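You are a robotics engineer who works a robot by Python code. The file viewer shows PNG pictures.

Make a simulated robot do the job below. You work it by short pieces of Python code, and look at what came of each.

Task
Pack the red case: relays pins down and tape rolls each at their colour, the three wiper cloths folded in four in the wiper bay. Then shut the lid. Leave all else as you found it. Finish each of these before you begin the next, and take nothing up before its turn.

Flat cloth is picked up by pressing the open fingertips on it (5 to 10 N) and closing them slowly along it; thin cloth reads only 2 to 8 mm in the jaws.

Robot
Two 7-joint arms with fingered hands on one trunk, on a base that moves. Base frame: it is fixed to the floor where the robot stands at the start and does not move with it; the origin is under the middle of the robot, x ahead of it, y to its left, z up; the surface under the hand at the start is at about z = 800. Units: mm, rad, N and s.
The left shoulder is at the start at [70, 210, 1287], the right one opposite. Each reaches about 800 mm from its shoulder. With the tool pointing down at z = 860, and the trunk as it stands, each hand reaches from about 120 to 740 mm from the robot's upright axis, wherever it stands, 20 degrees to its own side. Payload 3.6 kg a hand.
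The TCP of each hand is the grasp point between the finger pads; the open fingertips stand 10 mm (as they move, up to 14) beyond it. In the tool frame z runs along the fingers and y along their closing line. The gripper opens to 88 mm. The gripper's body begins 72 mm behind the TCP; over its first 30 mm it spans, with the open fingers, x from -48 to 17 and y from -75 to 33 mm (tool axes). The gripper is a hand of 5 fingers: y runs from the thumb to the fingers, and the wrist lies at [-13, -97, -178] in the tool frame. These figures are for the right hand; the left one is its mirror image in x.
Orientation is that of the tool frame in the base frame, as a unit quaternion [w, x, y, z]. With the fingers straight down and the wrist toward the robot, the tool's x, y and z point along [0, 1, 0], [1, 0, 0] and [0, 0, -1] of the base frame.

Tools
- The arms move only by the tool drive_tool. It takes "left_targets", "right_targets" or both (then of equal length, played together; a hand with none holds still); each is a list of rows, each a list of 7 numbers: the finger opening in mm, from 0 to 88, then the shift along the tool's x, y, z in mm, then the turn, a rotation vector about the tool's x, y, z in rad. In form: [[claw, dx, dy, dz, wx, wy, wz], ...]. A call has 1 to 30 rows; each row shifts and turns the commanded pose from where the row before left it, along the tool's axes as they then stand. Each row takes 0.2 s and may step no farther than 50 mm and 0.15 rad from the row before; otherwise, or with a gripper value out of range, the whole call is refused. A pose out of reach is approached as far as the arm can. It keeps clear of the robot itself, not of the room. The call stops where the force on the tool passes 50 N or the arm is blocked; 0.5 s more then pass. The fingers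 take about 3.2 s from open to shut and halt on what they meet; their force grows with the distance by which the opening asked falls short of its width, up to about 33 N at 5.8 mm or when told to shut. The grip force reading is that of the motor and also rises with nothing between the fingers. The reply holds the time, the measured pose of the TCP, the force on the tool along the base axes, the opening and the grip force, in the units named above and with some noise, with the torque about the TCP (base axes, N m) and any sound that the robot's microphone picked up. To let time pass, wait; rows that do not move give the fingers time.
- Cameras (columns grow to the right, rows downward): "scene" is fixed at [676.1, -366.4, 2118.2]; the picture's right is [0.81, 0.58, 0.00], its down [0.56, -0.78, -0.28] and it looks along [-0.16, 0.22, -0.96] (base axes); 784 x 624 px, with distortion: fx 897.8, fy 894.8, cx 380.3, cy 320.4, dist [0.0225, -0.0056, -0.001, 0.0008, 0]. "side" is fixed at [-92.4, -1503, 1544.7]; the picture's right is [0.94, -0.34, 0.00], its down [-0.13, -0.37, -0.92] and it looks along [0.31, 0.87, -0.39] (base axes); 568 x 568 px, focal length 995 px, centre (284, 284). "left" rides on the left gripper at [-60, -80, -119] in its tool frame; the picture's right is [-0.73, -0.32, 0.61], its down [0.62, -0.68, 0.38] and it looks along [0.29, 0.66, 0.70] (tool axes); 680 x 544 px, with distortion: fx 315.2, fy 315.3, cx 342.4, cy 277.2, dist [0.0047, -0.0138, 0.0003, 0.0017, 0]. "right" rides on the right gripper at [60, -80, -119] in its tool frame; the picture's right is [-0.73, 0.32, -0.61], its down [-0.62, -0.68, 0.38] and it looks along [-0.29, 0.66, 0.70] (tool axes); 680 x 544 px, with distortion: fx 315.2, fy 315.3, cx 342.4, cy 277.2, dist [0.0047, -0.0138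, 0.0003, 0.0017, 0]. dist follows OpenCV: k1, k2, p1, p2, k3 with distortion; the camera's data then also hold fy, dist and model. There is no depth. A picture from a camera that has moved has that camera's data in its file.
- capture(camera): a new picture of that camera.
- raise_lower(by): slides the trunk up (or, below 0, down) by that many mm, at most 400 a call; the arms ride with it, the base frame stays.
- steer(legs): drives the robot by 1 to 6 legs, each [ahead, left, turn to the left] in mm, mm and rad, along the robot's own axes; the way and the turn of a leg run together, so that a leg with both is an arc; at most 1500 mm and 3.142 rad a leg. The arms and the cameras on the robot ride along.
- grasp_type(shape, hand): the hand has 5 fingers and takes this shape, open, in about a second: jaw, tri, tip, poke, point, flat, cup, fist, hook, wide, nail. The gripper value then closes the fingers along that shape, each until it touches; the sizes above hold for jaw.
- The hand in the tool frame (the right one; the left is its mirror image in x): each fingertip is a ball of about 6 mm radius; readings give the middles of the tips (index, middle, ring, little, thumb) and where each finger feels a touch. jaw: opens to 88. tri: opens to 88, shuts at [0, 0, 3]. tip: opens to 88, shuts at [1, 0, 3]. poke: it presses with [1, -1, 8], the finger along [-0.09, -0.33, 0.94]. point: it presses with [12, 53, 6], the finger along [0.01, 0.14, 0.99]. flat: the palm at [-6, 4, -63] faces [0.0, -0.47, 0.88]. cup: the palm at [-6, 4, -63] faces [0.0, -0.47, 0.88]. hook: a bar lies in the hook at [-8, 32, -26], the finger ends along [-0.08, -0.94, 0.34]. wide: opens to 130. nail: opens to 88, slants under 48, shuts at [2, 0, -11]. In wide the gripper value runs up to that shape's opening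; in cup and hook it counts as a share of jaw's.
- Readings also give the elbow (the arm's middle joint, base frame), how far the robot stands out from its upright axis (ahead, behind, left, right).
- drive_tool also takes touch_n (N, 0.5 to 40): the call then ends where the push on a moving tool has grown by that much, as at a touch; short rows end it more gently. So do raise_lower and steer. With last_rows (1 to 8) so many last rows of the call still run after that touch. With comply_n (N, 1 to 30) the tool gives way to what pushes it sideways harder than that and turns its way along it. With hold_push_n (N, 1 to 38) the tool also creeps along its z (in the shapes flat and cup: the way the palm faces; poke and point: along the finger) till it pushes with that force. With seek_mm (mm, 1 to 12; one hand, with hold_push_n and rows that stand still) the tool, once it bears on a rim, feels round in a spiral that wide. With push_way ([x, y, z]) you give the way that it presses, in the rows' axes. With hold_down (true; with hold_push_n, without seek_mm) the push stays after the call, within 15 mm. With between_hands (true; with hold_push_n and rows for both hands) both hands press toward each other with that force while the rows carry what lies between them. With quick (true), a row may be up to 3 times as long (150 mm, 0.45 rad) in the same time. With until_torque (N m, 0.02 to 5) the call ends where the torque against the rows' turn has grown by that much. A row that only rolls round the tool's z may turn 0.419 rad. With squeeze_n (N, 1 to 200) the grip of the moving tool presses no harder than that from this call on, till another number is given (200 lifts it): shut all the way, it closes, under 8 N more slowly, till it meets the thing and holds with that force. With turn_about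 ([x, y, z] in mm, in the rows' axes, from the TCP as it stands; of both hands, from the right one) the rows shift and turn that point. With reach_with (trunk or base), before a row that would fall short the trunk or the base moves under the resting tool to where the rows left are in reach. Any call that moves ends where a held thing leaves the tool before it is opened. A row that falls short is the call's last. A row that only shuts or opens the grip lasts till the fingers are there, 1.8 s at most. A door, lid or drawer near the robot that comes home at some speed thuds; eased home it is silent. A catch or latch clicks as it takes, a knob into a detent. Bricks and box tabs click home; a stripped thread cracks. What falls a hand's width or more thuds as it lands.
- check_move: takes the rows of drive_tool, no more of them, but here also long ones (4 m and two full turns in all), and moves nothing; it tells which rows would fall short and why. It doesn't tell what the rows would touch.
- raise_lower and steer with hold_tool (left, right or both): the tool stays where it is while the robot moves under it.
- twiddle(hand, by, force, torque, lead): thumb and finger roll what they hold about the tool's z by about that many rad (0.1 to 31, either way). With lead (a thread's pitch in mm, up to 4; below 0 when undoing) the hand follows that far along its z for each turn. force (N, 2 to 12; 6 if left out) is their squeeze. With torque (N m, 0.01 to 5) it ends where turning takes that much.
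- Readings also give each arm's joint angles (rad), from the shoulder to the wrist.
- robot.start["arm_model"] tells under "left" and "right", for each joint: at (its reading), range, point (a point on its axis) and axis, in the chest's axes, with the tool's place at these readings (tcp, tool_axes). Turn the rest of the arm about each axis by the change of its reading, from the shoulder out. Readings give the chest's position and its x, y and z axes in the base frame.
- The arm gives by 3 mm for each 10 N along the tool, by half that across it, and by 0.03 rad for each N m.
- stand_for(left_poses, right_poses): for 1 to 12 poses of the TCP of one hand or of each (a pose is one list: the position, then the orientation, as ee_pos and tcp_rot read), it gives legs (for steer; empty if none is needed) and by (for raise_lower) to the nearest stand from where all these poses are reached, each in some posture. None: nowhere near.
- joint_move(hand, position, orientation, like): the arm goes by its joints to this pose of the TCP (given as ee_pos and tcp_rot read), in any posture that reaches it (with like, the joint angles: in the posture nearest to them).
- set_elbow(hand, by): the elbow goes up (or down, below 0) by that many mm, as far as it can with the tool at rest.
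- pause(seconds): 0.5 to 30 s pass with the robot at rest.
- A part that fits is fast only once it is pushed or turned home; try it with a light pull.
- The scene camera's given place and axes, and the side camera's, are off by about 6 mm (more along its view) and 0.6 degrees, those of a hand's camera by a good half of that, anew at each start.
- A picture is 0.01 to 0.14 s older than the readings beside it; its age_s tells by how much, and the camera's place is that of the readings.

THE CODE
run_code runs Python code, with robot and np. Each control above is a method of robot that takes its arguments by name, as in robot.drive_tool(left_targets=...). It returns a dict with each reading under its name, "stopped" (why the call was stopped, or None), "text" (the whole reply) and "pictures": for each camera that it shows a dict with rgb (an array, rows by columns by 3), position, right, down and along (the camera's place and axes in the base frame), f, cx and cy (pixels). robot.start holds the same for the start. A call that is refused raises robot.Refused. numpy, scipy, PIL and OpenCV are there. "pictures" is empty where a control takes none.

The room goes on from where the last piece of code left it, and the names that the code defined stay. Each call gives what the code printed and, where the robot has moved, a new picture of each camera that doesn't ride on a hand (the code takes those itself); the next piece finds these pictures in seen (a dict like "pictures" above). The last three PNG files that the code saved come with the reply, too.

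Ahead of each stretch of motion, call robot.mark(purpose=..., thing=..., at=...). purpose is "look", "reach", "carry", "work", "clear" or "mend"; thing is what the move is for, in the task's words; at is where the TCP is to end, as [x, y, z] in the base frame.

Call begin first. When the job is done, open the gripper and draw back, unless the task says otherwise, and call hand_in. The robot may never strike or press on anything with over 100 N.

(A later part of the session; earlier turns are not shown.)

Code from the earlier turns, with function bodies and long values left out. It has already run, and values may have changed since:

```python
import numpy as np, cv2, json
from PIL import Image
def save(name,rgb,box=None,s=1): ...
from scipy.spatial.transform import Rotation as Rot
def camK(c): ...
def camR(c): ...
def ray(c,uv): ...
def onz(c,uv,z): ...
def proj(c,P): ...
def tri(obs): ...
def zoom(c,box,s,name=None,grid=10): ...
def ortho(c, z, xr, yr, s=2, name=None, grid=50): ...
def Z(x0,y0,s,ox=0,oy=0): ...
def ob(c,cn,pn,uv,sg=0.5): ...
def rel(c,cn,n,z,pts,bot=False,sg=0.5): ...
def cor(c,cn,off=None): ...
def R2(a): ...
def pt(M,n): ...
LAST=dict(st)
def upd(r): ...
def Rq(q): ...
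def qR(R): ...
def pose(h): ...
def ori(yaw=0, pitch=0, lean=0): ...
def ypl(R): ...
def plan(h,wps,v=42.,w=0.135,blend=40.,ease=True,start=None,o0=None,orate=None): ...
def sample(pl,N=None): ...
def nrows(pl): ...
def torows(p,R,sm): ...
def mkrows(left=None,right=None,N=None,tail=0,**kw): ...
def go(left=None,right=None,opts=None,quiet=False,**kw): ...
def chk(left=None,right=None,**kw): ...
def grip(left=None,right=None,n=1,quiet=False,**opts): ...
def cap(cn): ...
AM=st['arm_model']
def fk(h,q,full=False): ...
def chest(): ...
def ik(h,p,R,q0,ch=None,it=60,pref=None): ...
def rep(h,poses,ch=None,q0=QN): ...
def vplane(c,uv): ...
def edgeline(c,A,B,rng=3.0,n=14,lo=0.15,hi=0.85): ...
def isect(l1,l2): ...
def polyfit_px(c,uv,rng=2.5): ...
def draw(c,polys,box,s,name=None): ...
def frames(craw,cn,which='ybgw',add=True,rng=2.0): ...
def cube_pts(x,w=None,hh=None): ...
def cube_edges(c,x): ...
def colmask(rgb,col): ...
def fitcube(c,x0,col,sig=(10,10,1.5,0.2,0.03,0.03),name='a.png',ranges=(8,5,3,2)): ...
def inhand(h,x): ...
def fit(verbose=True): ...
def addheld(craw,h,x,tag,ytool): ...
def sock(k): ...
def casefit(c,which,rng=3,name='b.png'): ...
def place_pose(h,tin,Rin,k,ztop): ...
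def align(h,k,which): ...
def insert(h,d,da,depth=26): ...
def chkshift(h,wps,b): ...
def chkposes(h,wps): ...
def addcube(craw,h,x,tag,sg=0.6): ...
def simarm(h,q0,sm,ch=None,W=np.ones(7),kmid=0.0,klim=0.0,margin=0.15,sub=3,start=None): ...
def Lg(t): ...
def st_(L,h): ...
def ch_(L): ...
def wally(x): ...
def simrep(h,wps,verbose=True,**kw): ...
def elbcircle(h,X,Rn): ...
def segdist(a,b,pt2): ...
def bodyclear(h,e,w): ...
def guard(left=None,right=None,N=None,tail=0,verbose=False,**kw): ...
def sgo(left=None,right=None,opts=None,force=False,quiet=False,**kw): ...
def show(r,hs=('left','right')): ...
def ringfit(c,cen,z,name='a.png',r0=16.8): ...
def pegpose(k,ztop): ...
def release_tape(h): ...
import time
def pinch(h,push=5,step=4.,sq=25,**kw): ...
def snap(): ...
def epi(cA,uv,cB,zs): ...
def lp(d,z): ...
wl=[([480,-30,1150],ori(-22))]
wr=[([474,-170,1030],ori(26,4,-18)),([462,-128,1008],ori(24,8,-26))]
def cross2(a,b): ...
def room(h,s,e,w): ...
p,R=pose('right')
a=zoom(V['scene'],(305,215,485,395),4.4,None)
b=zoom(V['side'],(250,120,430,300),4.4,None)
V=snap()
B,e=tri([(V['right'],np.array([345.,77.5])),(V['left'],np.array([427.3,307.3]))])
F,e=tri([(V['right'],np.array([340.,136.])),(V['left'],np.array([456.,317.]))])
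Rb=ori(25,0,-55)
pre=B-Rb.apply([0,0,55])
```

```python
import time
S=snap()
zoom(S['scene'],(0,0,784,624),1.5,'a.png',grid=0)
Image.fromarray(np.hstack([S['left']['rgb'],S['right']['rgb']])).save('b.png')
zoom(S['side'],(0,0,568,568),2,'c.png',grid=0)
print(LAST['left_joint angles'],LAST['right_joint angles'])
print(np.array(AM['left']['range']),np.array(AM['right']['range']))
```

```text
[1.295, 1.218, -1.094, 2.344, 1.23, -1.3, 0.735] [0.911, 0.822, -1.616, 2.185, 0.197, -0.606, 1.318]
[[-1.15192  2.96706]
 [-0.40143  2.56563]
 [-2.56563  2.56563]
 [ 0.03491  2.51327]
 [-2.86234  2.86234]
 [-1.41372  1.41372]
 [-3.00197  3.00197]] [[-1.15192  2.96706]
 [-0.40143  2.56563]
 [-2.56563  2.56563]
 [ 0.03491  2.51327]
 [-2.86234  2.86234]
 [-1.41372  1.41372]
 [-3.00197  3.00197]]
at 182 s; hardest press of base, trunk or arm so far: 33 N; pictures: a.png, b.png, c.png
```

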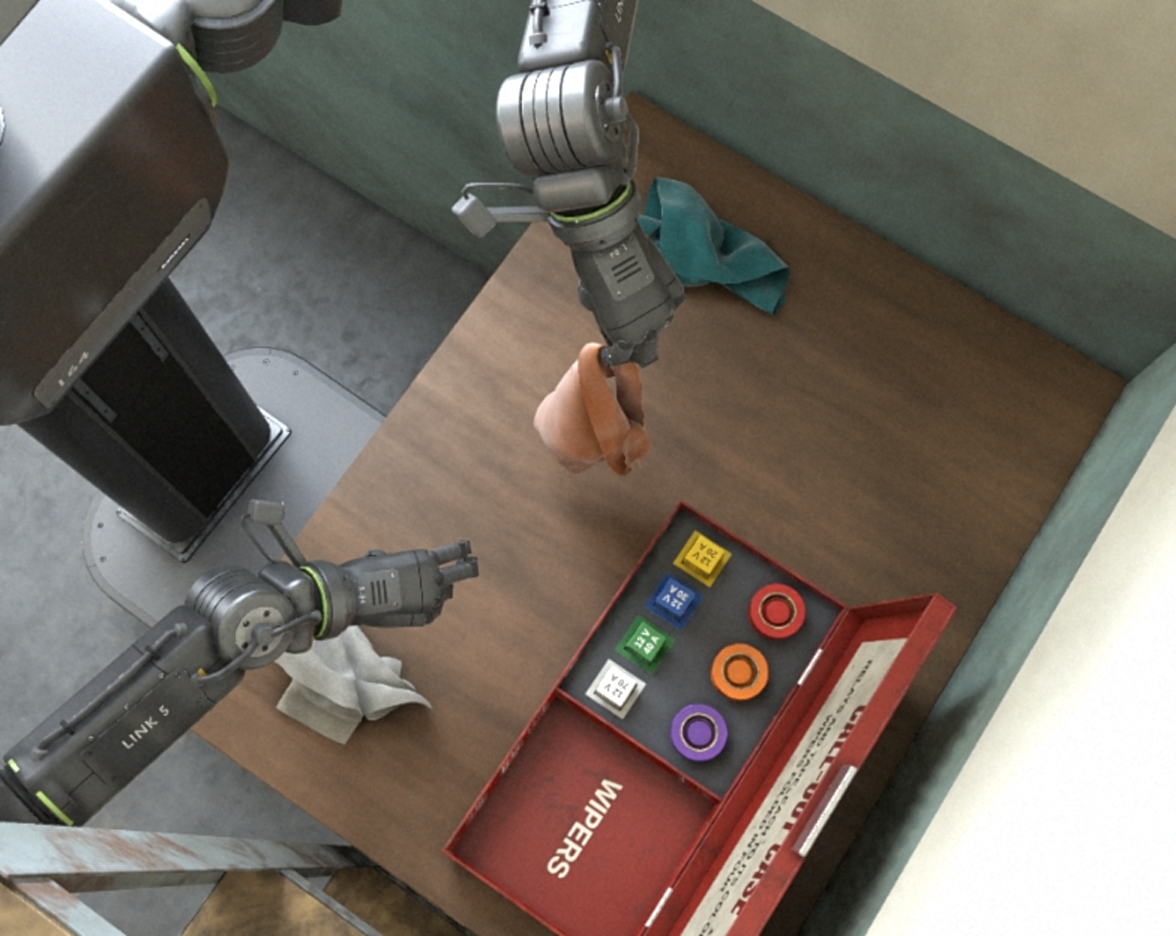

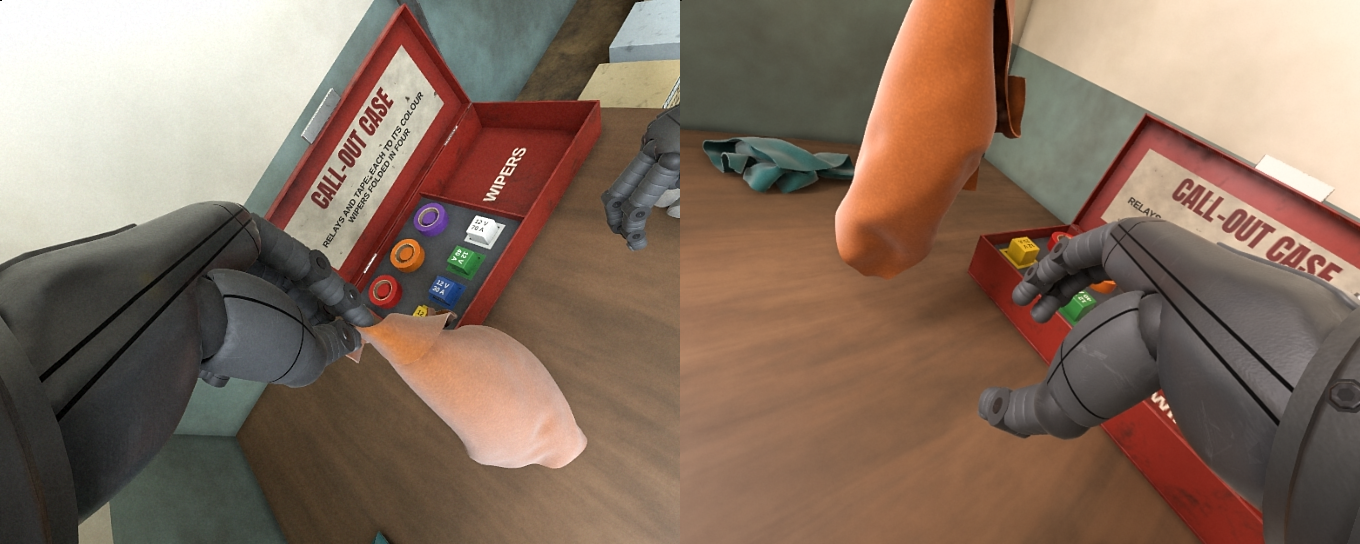

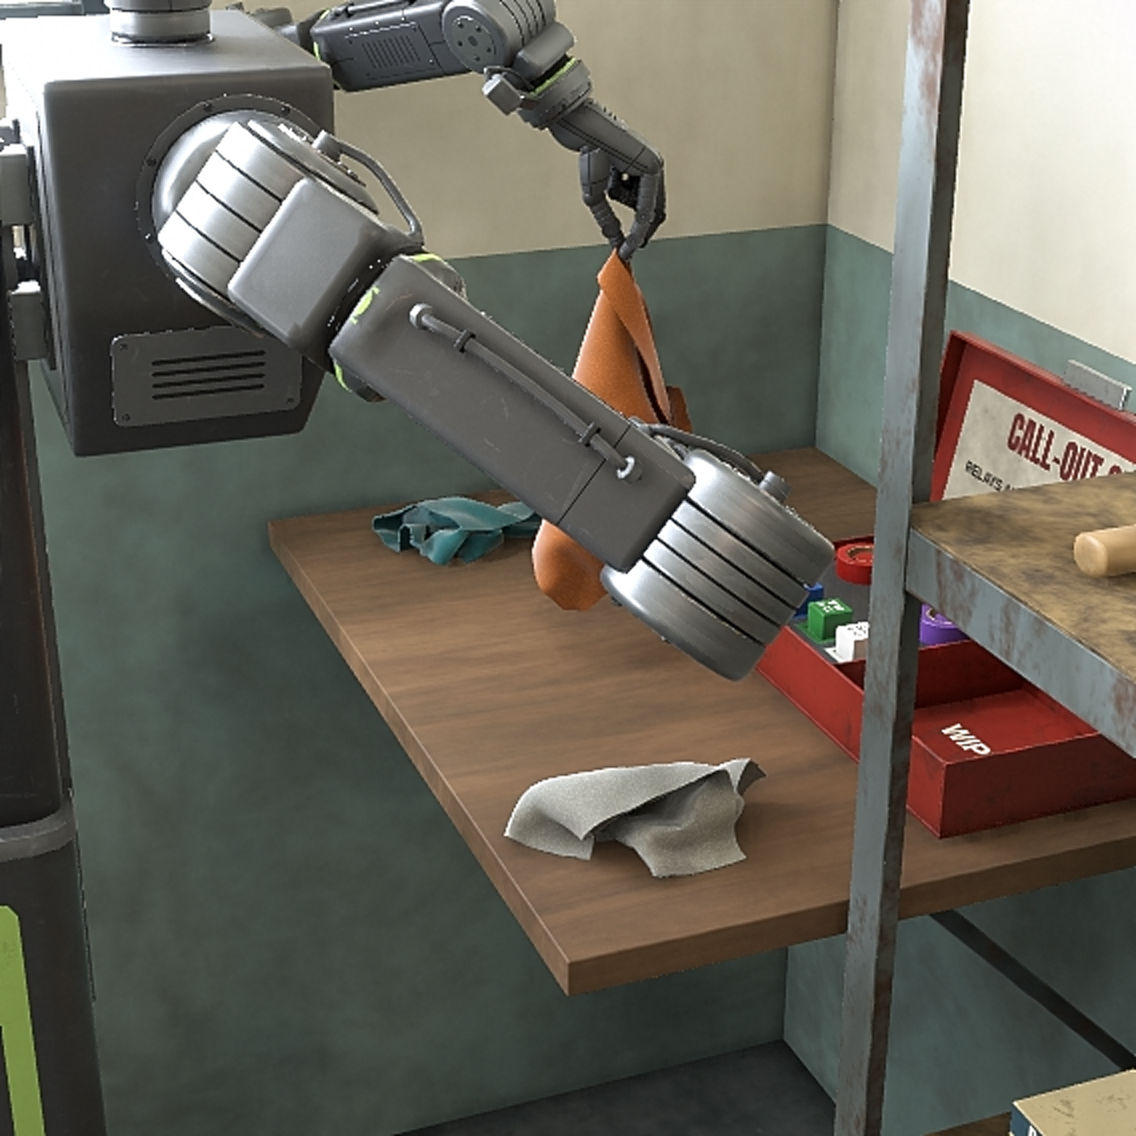

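```python
zoom(S['scene'],(345,215,445,325),9,'a.png')
zoom(S['right'],(230,0,380,220),5,'b.png')
zoom(S['side'],(260,110,370,240),8,'c.png')
B=np.array([517.7,-66.6,1039])
for k in S: print(k,proj(S[k],B), proj(S[k],np.array([527,-47,930.])))
```

```text
scene [414.97870307 298.50080636] [425.60197678 314.56535659]
side [338.3553061  192.64724636] [337.61512428 249.83079522]
left [427.32771109 307.04895746] [453.39472547 351.22452472]
right [344.41898749  77.96960008] [298.75721062 192.95375539]
at 182 s; hardest press of base, trunk or arm so far: 33 N; pictures: a.png, b.png, c.png
```

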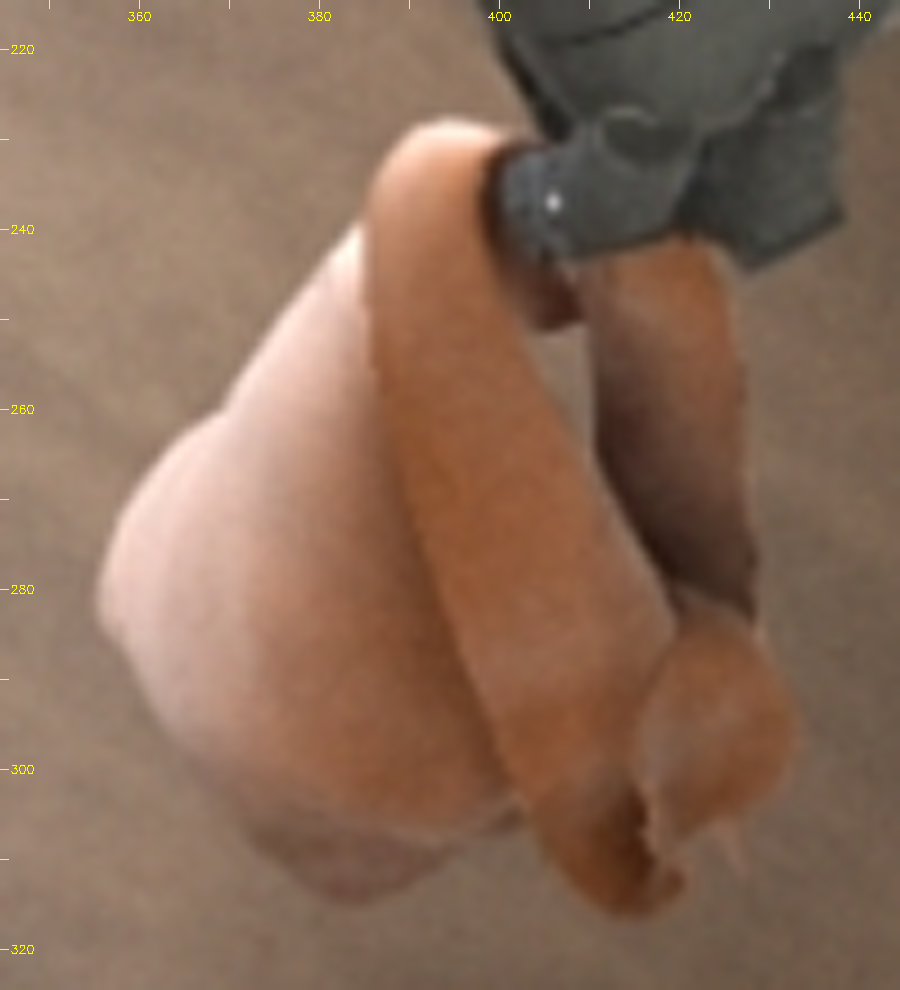

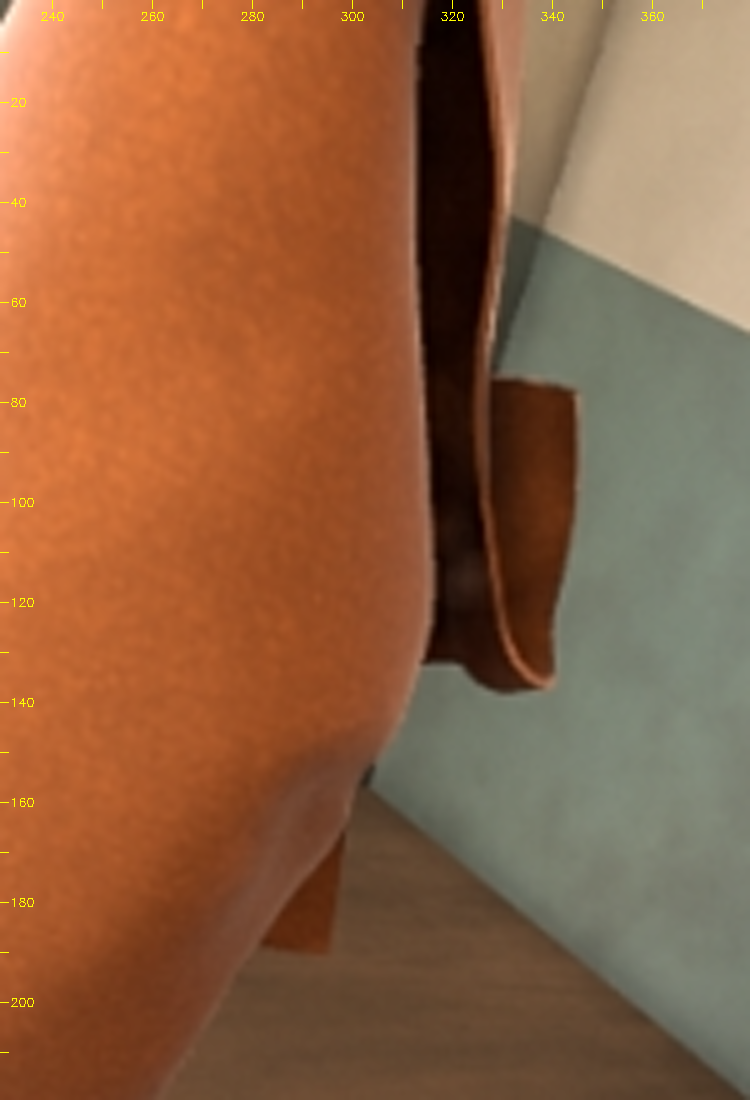

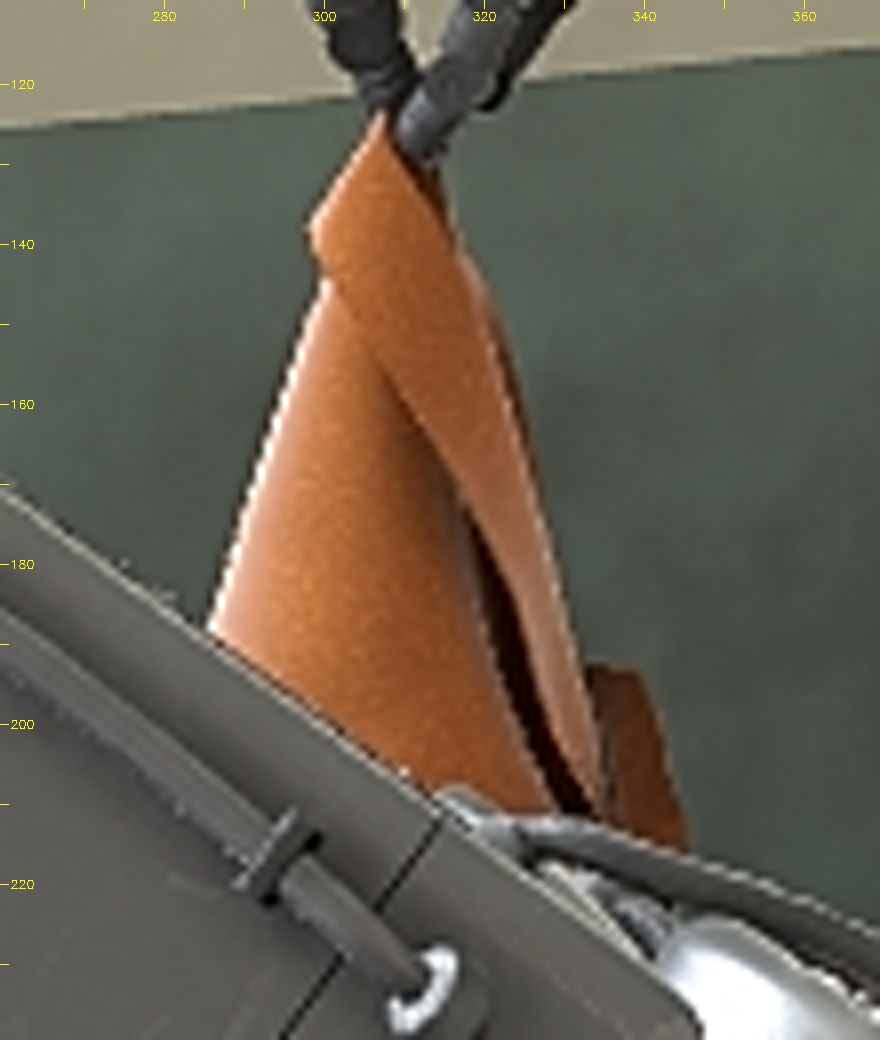

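```python
A0=pose('left')[0].copy();D0=np.array([527,-47,930.])
def rz(d): return Rot.from_euler('z',d,degrees=True)
for (A1,dl) in [((480,-30,1150),0),((450,-30,1150),-15),((440,-50,1150),-20),((440,-30,1130),-20),((430,-50,1130),-25)]:
    A1=np.array(A1,float);D1=A1+rz(dl).apply(D0-A0)
    print('=== A',A1,dl,'D',D1.round(0))
    if dl: guard(left=[(A1,ori(-22+dl))])
    for lean in(-55,-75):
        for pit in (0,):
            R=ori(35+dl,pit,lean);z=R.apply([0,0,1])
            guard(right=[(D1-60*z,R,30),(D1+12*z,R,30)])
```

```text
=== A [ 480.  -30. 1150.] 0 D [527. -46. 930.]
right: 8 rows, joint margin 0.08 (j3, row 6), room -9, worst swing -9, body 60, err 0, end q [ 1.43 -0.1  -2.45  1.07  1.12  0.44  1.76] elbow [ 410. -390. 1220.] NOT OK
right: 11 rows, joint margin 0.23 (j3, row 8), room -8, worst swing -10, body 51, err 0, end q [ 1.19 -0.09 -2.31  0.78  0.87  0.75  2.06] elbow [ 388. -391. 1155.] NOT OK
=== A [ 450.  -30. 1150.] -15 D [492. -58. 930.]
left: 2 rows, joint margin 0.14 (j4, row 2), room 21, worst swing 21, body 163, err 0, end q [ 1.27  1.32 -1.07  2.37  1.41 -1.17  0.43] elbow [ 212.  270. 1268.] OK
right: 8 rows, joint margin 0.39 (j4, row 1), room 31, worst swing -12, body 67, err 0, end q [ 0.87  0.25 -1.53  1.47  0.59 -0.29  1.52] elbow [ 346. -489. 1090.] OK
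right: 11 rows, joint margin 0.38 (j4, row 1), room 26, worst swing -13, body 64, err 0, end q [ 0.86  0.24 -1.65  1.3   0.71  0.18  1.62] elbow [ 344. -484. 1085.] OK
=== A [ 440.  -50. 1150.] -20 D [479. -81. 930.]
left: 5 rows, joint margin 0.12 (j4, row 5), room 26, worst swing 25, body 161, err 0, end q [ 1.28  1.27 -1.07  2.4   1.43 -1.18  0.4 ] elbow [ 224.  266. 1265.] OK
right: 9 rows, joint margin 0.37 (j4, row 1), room 50, worst swing -13, body 70, err 0, end q [ 0.73  0.33 -1.42  1.62  0.37 -0.41  1.63] elbow [ 317. -513. 1066.] OK
right: 11 rows, joint margin 0.37 (j4, row 1), room 47, worst swing -10, body 65, err 0, end q [ 0.66  0.33 -1.41  1.46  0.52  0.03  1.61] elbow [ 300. -512. 1051.] OK
=== A [ 440.  -30. 1130.] -20 D [479. -61. 910.]
left: 5 rows, joint margin 0.12 (j4, row 5), room 17, worst swing 17, body 162, err 0, end q [ 1.22  1.36 -1.1   2.39  1.42 -1.09  0.32] elbow [ 200.  274. 1266.] OK
right: 9 rows, joint margin 0.38 (j4, row 1), room 55, worst swing -13, body 58, err 0, end q [ 0.7   0.25 -1.42  1.51  0.34 -0.37  1.62] elbow [ 314. -489. 1056.] OK
right: 11 rows, joint margin 0.38 (j4, row 1), room 54, worst swing -11, body 54, err 0, end q [ 0.64  0.24 -1.42  1.33  0.5   0.08  1.62] elbow [ 300. -486. 1044.] OK
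=== A [ 430.  -50. 1130.] -25 D [466. -85. 910.]
left: 5 rows, joint margin 0.10 (j4, row 5), room 22, worst swing 22, body 161, err 0, end q [ 1.23  1.31 -1.1   2.42  1.44 -1.1   0.29] elbow [ 212.  270. 1262.] OK
right: 9 rows, joint margin 0.37 (j4, row 1), room 71, worst swing -10, body 62, err 0, end q [ 0.59  0.32 -1.34  1.64  0.16 -0.46  1.73] elbow [ 285. -510. 1039.] OK
right: 11 rows, joint margin 0.37 (j4, row 1), room 68, worst swing -10, body 55, err 0, end q [ 0.46  0.3  -1.23  1.47  0.29 -0.02  1.66] elbow [ 255. -505. 1020.] OK
at 182 s; hardest press of base, trunk or arm so far: 33 N; pictures: none, as the robot has not moved
```

```python
A1=np.array([442,-55,1150.]);dl=-20;D1=A1+rz(dl).apply(D0-A0)
R=ori(15,0,-70);z=R.apply([0,0,1]);pre=D1-75*z+np.array([0,0,5])
robot.mark(purpose='reach',thing='second corner of the orange wiper cloth',at=list(D1))
sgo(left=[(A1,ori(-22+dl))],right=[(pre,R,32)])
time.sleep(2.2)
S=snap()
zoom(S['scene'],(310,200,460,350),6,'a.png')
zoom(S['right'],(120,60,520,460),2.5,'b.png',grid=20)
zoom(S['side'],(240,110,370,330),5,'c.png')
for k in S: print(k,proj(S[k],D1))
```

```text
left: 9 rows, joint margin 0.12 (j4, row 9), room 29, worst swing 28, body 160, err 0, end q [ 1.28  1.25 -1.08  2.39  1.42 -1.19  0.42] elbow [ 230.  263. 1264.] OK
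right: 9 rows, joint margin 0.37 (j4, row 1), room 35, worst swing -12, body 104, err 0, end q [ 0.85  0.59 -1.52  1.66  0.62  0.    1.66] elbow [ 318. -587. 1107.] OK
left t 184.4 [ 442.   -54.6 1150.1] [-4.184e+01 -1.000e-02 -2.600e-01] F [0.4, 0.4, -0.8] open 0.0 grip 24.9 touch None
right t 184.4 [ 499.8 -154.1  961.1] [ 15.12   0.07 -69.95] F [2.2, -0.7, 0.9] open 31.4 grip 0.1 touch None
   elbows [229.0, 263.0, 1264.0] [317.0, -589.0, 1106.0]
scene [382.09478155 318.15697299]
side [321.02094764 261.28488274]
left [455.04261648 349.98867031]
right [275.71187837 377.10803139]
at 187 s; hardest press of base, trunk or arm so far: 33 N; pictures: scene, side, a.png, b.png, c.png
```

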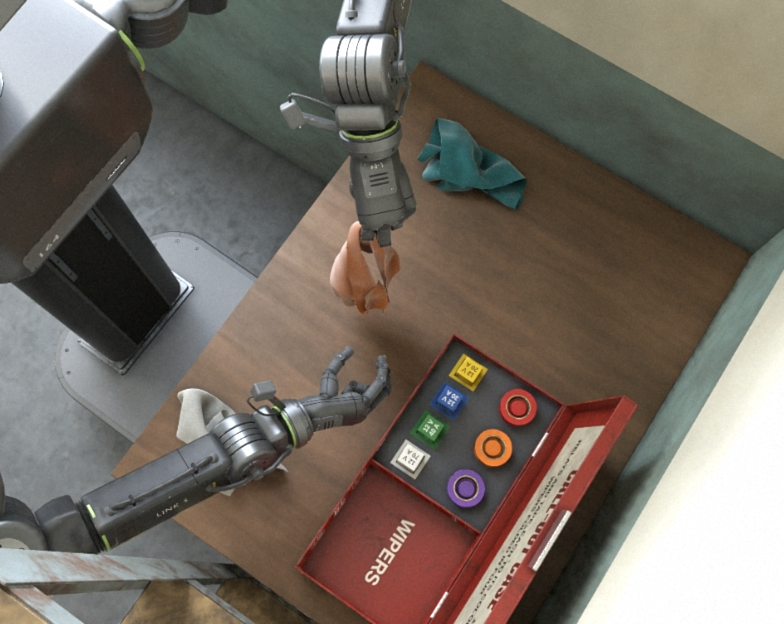

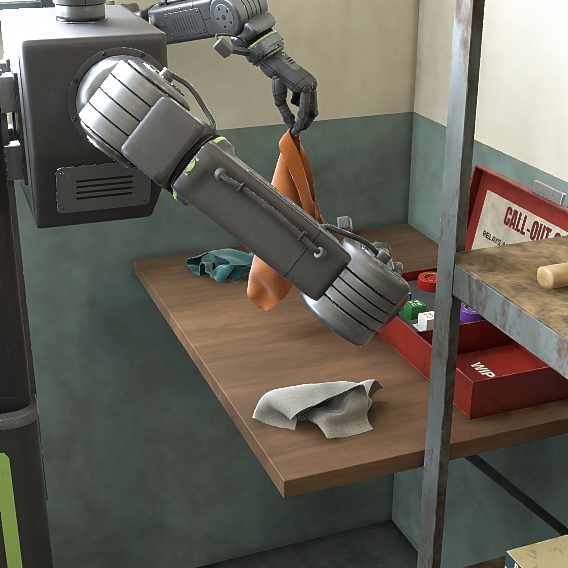

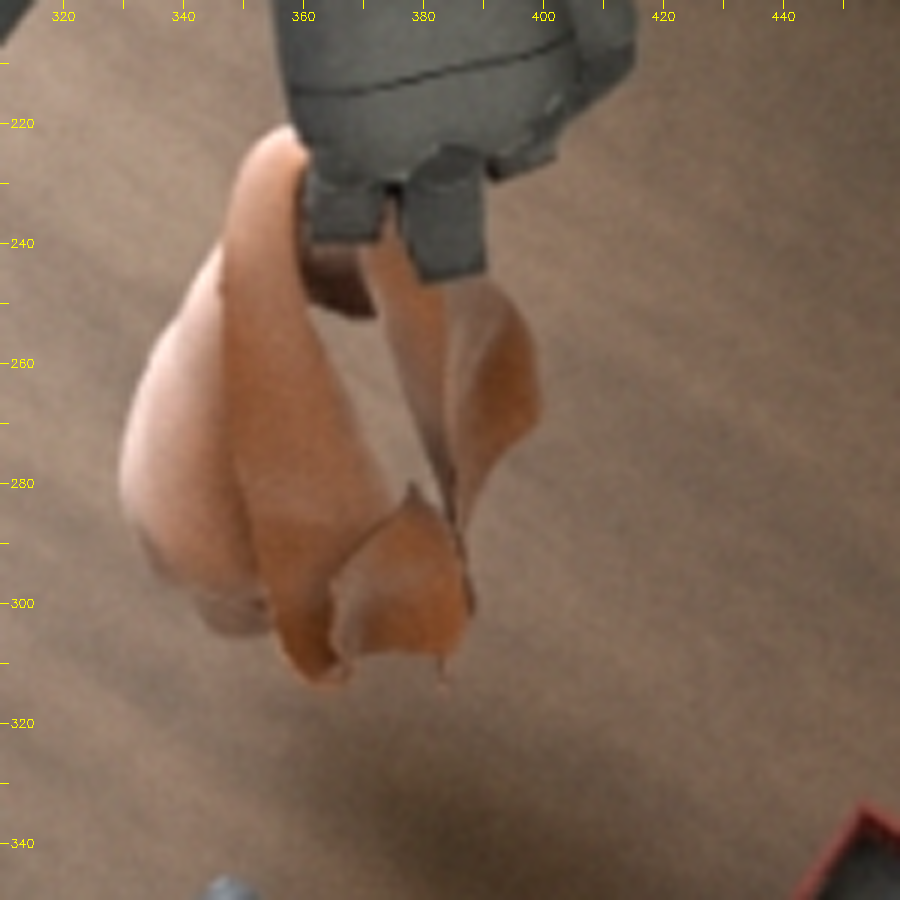

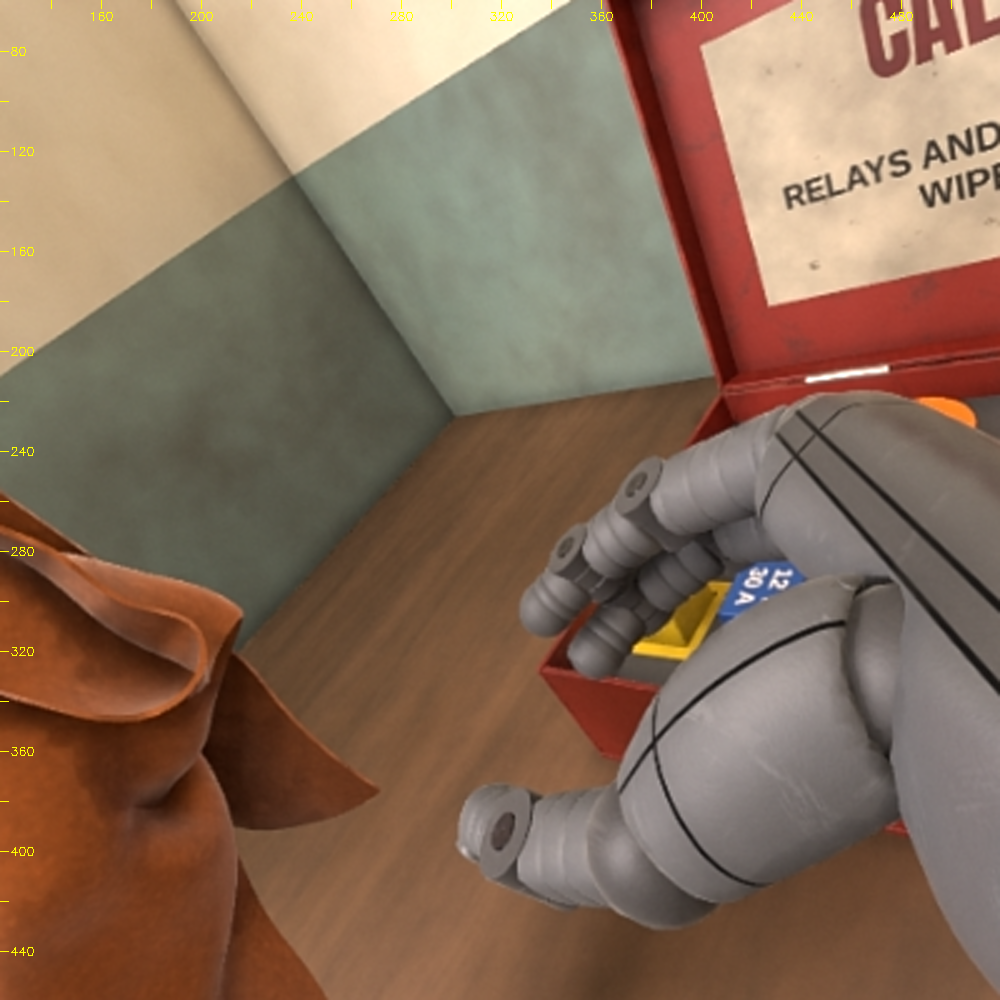

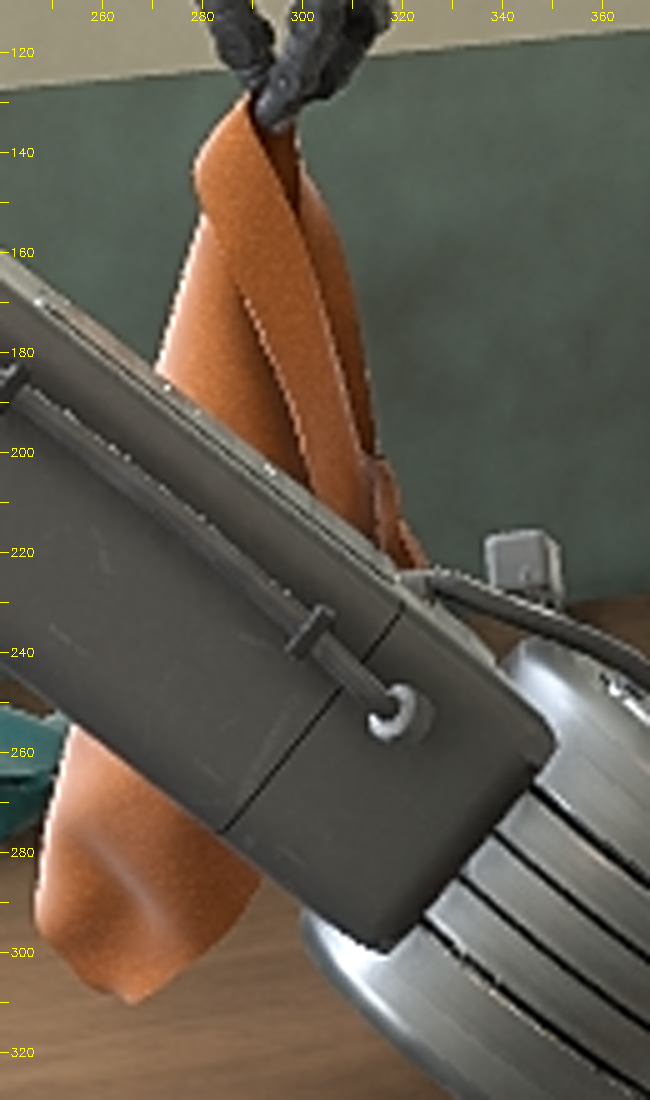

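```python
P,e=tri([(S['right'],np.array([270.7,376.])),(S['scene'],np.array([383.2,314.2]))]);print(P,e)
Image.fromarray(S['right']['rgb']).resize((1360,1088)).save('b.png')
Image.fromarray(S['left']['rgb']).resize((1360,1088)).save('a.png')
# hem directions, if the wall is near vertical with azimuth phi
c=S['right']
for phi in (95,105,115,125):
    n=np.array([np.cos(np.radians(phi-90)),np.sin(np.radians(phi-90)),0])
    out=[]
    for uv in[(245,353),(214,320),(240,388),(213,391)]:
        d=ray(c,np.array(uv,float))[0];t=(P-c['position'])@n/(d@n);out.append((c['position']+t*d).round(0))
    print(phi,out)
print({k:LAST[k] for k in LAST if 'right' in k})
```

```text
[479.62509189 -81.22554157 930.39022709] [array([-1. ,  0.6]), array([0.3, 0.4])]
95 [array([480., -82., 957.]), array([480., -87., 988.]), array([471.,  16., 879.]), array([459., 157., 817.])]
105 [array([480., -81., 956.]), array([481., -85., 987.]), array([467., -34., 912.]), array([455.,  11., 903.])]
115 [array([480., -81., 956.]), array([481., -84., 987.]), array([465., -51., 923.]), array([454., -26., 925.])]
125 [array([480., -81., 956.]), array([481., -83., 987.]), array([465., -60., 929.]), array([454., -44., 935.])]
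{'right_ee_pos': [499.8, -154.1, 961.1], 'right_tcp_rot': [-0.455, 0.498, 0.651, 0.349], 'right_force': [2.2, -0.7, 0.9], 'right_moment': [-0.07, 0.04, 0.3], 'right_opening': 31.4, 'right_gripper_force': 0.1, 'right_shape': 'tri', 'right_fingertips': [[7.7, 22.0, 3.5], [-6.6, 21.9, 3.0], [-21.3, -6.0, -47.0], [-30.6, -7.2, -51.5], [-0.2, -23.2, 3.1]], 'right_joint angles': [0.843, 0.593, -1.511, 1.674, 0.642, 0.0, 1.63], 'right_elbow': [317.0, -589.0, 1106.0], "right joints allow a turn about the tool's z of": [2.443, -1.571], 'right_mean force': [1.1, -0.26, 0.78], 'right_touch': [[8.0, 13.6, 3.7], [-7.5, 12.9, 3.0], None, None, [0.4, -15.0, 1.8]], 'stopped in row 9 (right hand)': "the force on the tool changed by as much as was asked; the commanded pose now lies on the row's line, as far along as the tool got", 'stopped in row 8 (right hand)': "the force on the tool changed by as much as was asked; the commanded pose now lies on the row's line, as far along as the tool got"}
at 187 s; hardest press of base, trunk or arm so far: 33 N; pictures: b.png, a.png
```

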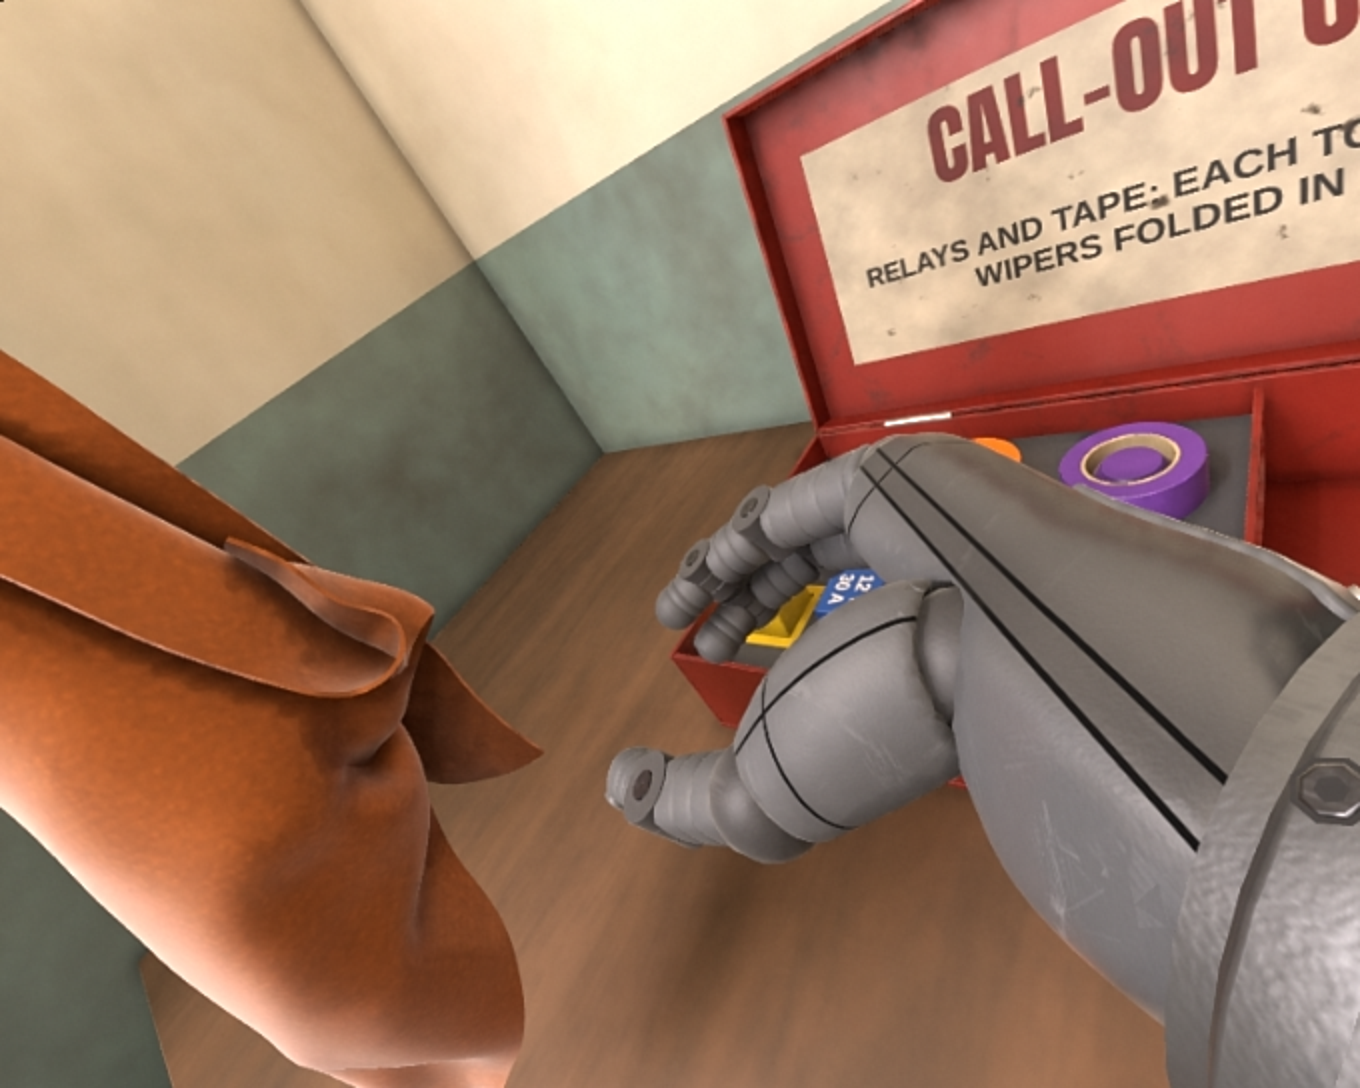

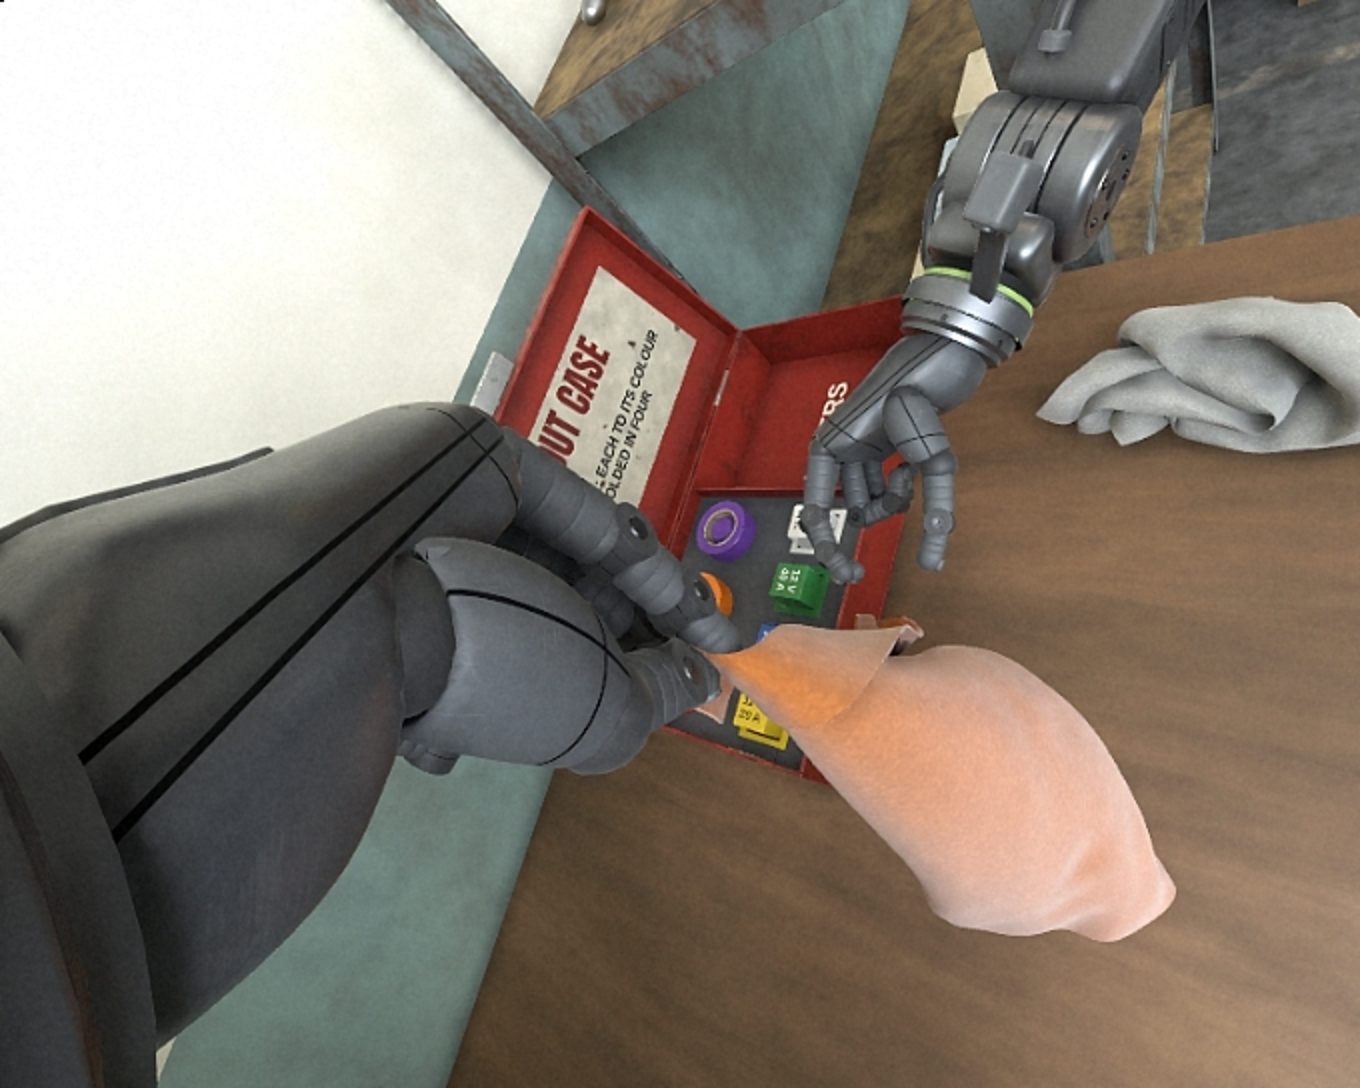

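```python
R=ori(15,0,-70);z=R.apply([0,0,1]);T=np.array([476.5,-69.5,945.])
sgo(right=[(T-35*z,R,22),(T,R,22)],v=20)
time.sleep(0.8)
S=snap()
zoom(S['right'],(180,200,480,460),3.5,'b.png',grid=20)
zoom(S['scene'],(320,220,440,360),6,'a.png')
```

```text
right: 6 rows, joint margin 0.75 (j2, row 6), room 40, worst swing -12, body 69, err 0, end q [ 0.67  0.35 -1.36  1.57  0.52 -0.14  1.57] elbow [ 303. -518. 1055.] OK
right t 189.1 [475.5 -69.8 946.2] [ 1.506e+01  3.000e-02 -7.001e+01] F [2.6, -1.1, 0.9] open 22.1 grip 0.1 touch None
   elbows [229.0, 263.0, 1264.0] [300.0, -520.0, 1053.0]
at 189 s; hardest press of base, trunk or arm so far: 33 N; pictures: scene, side, b.png, a.png
```

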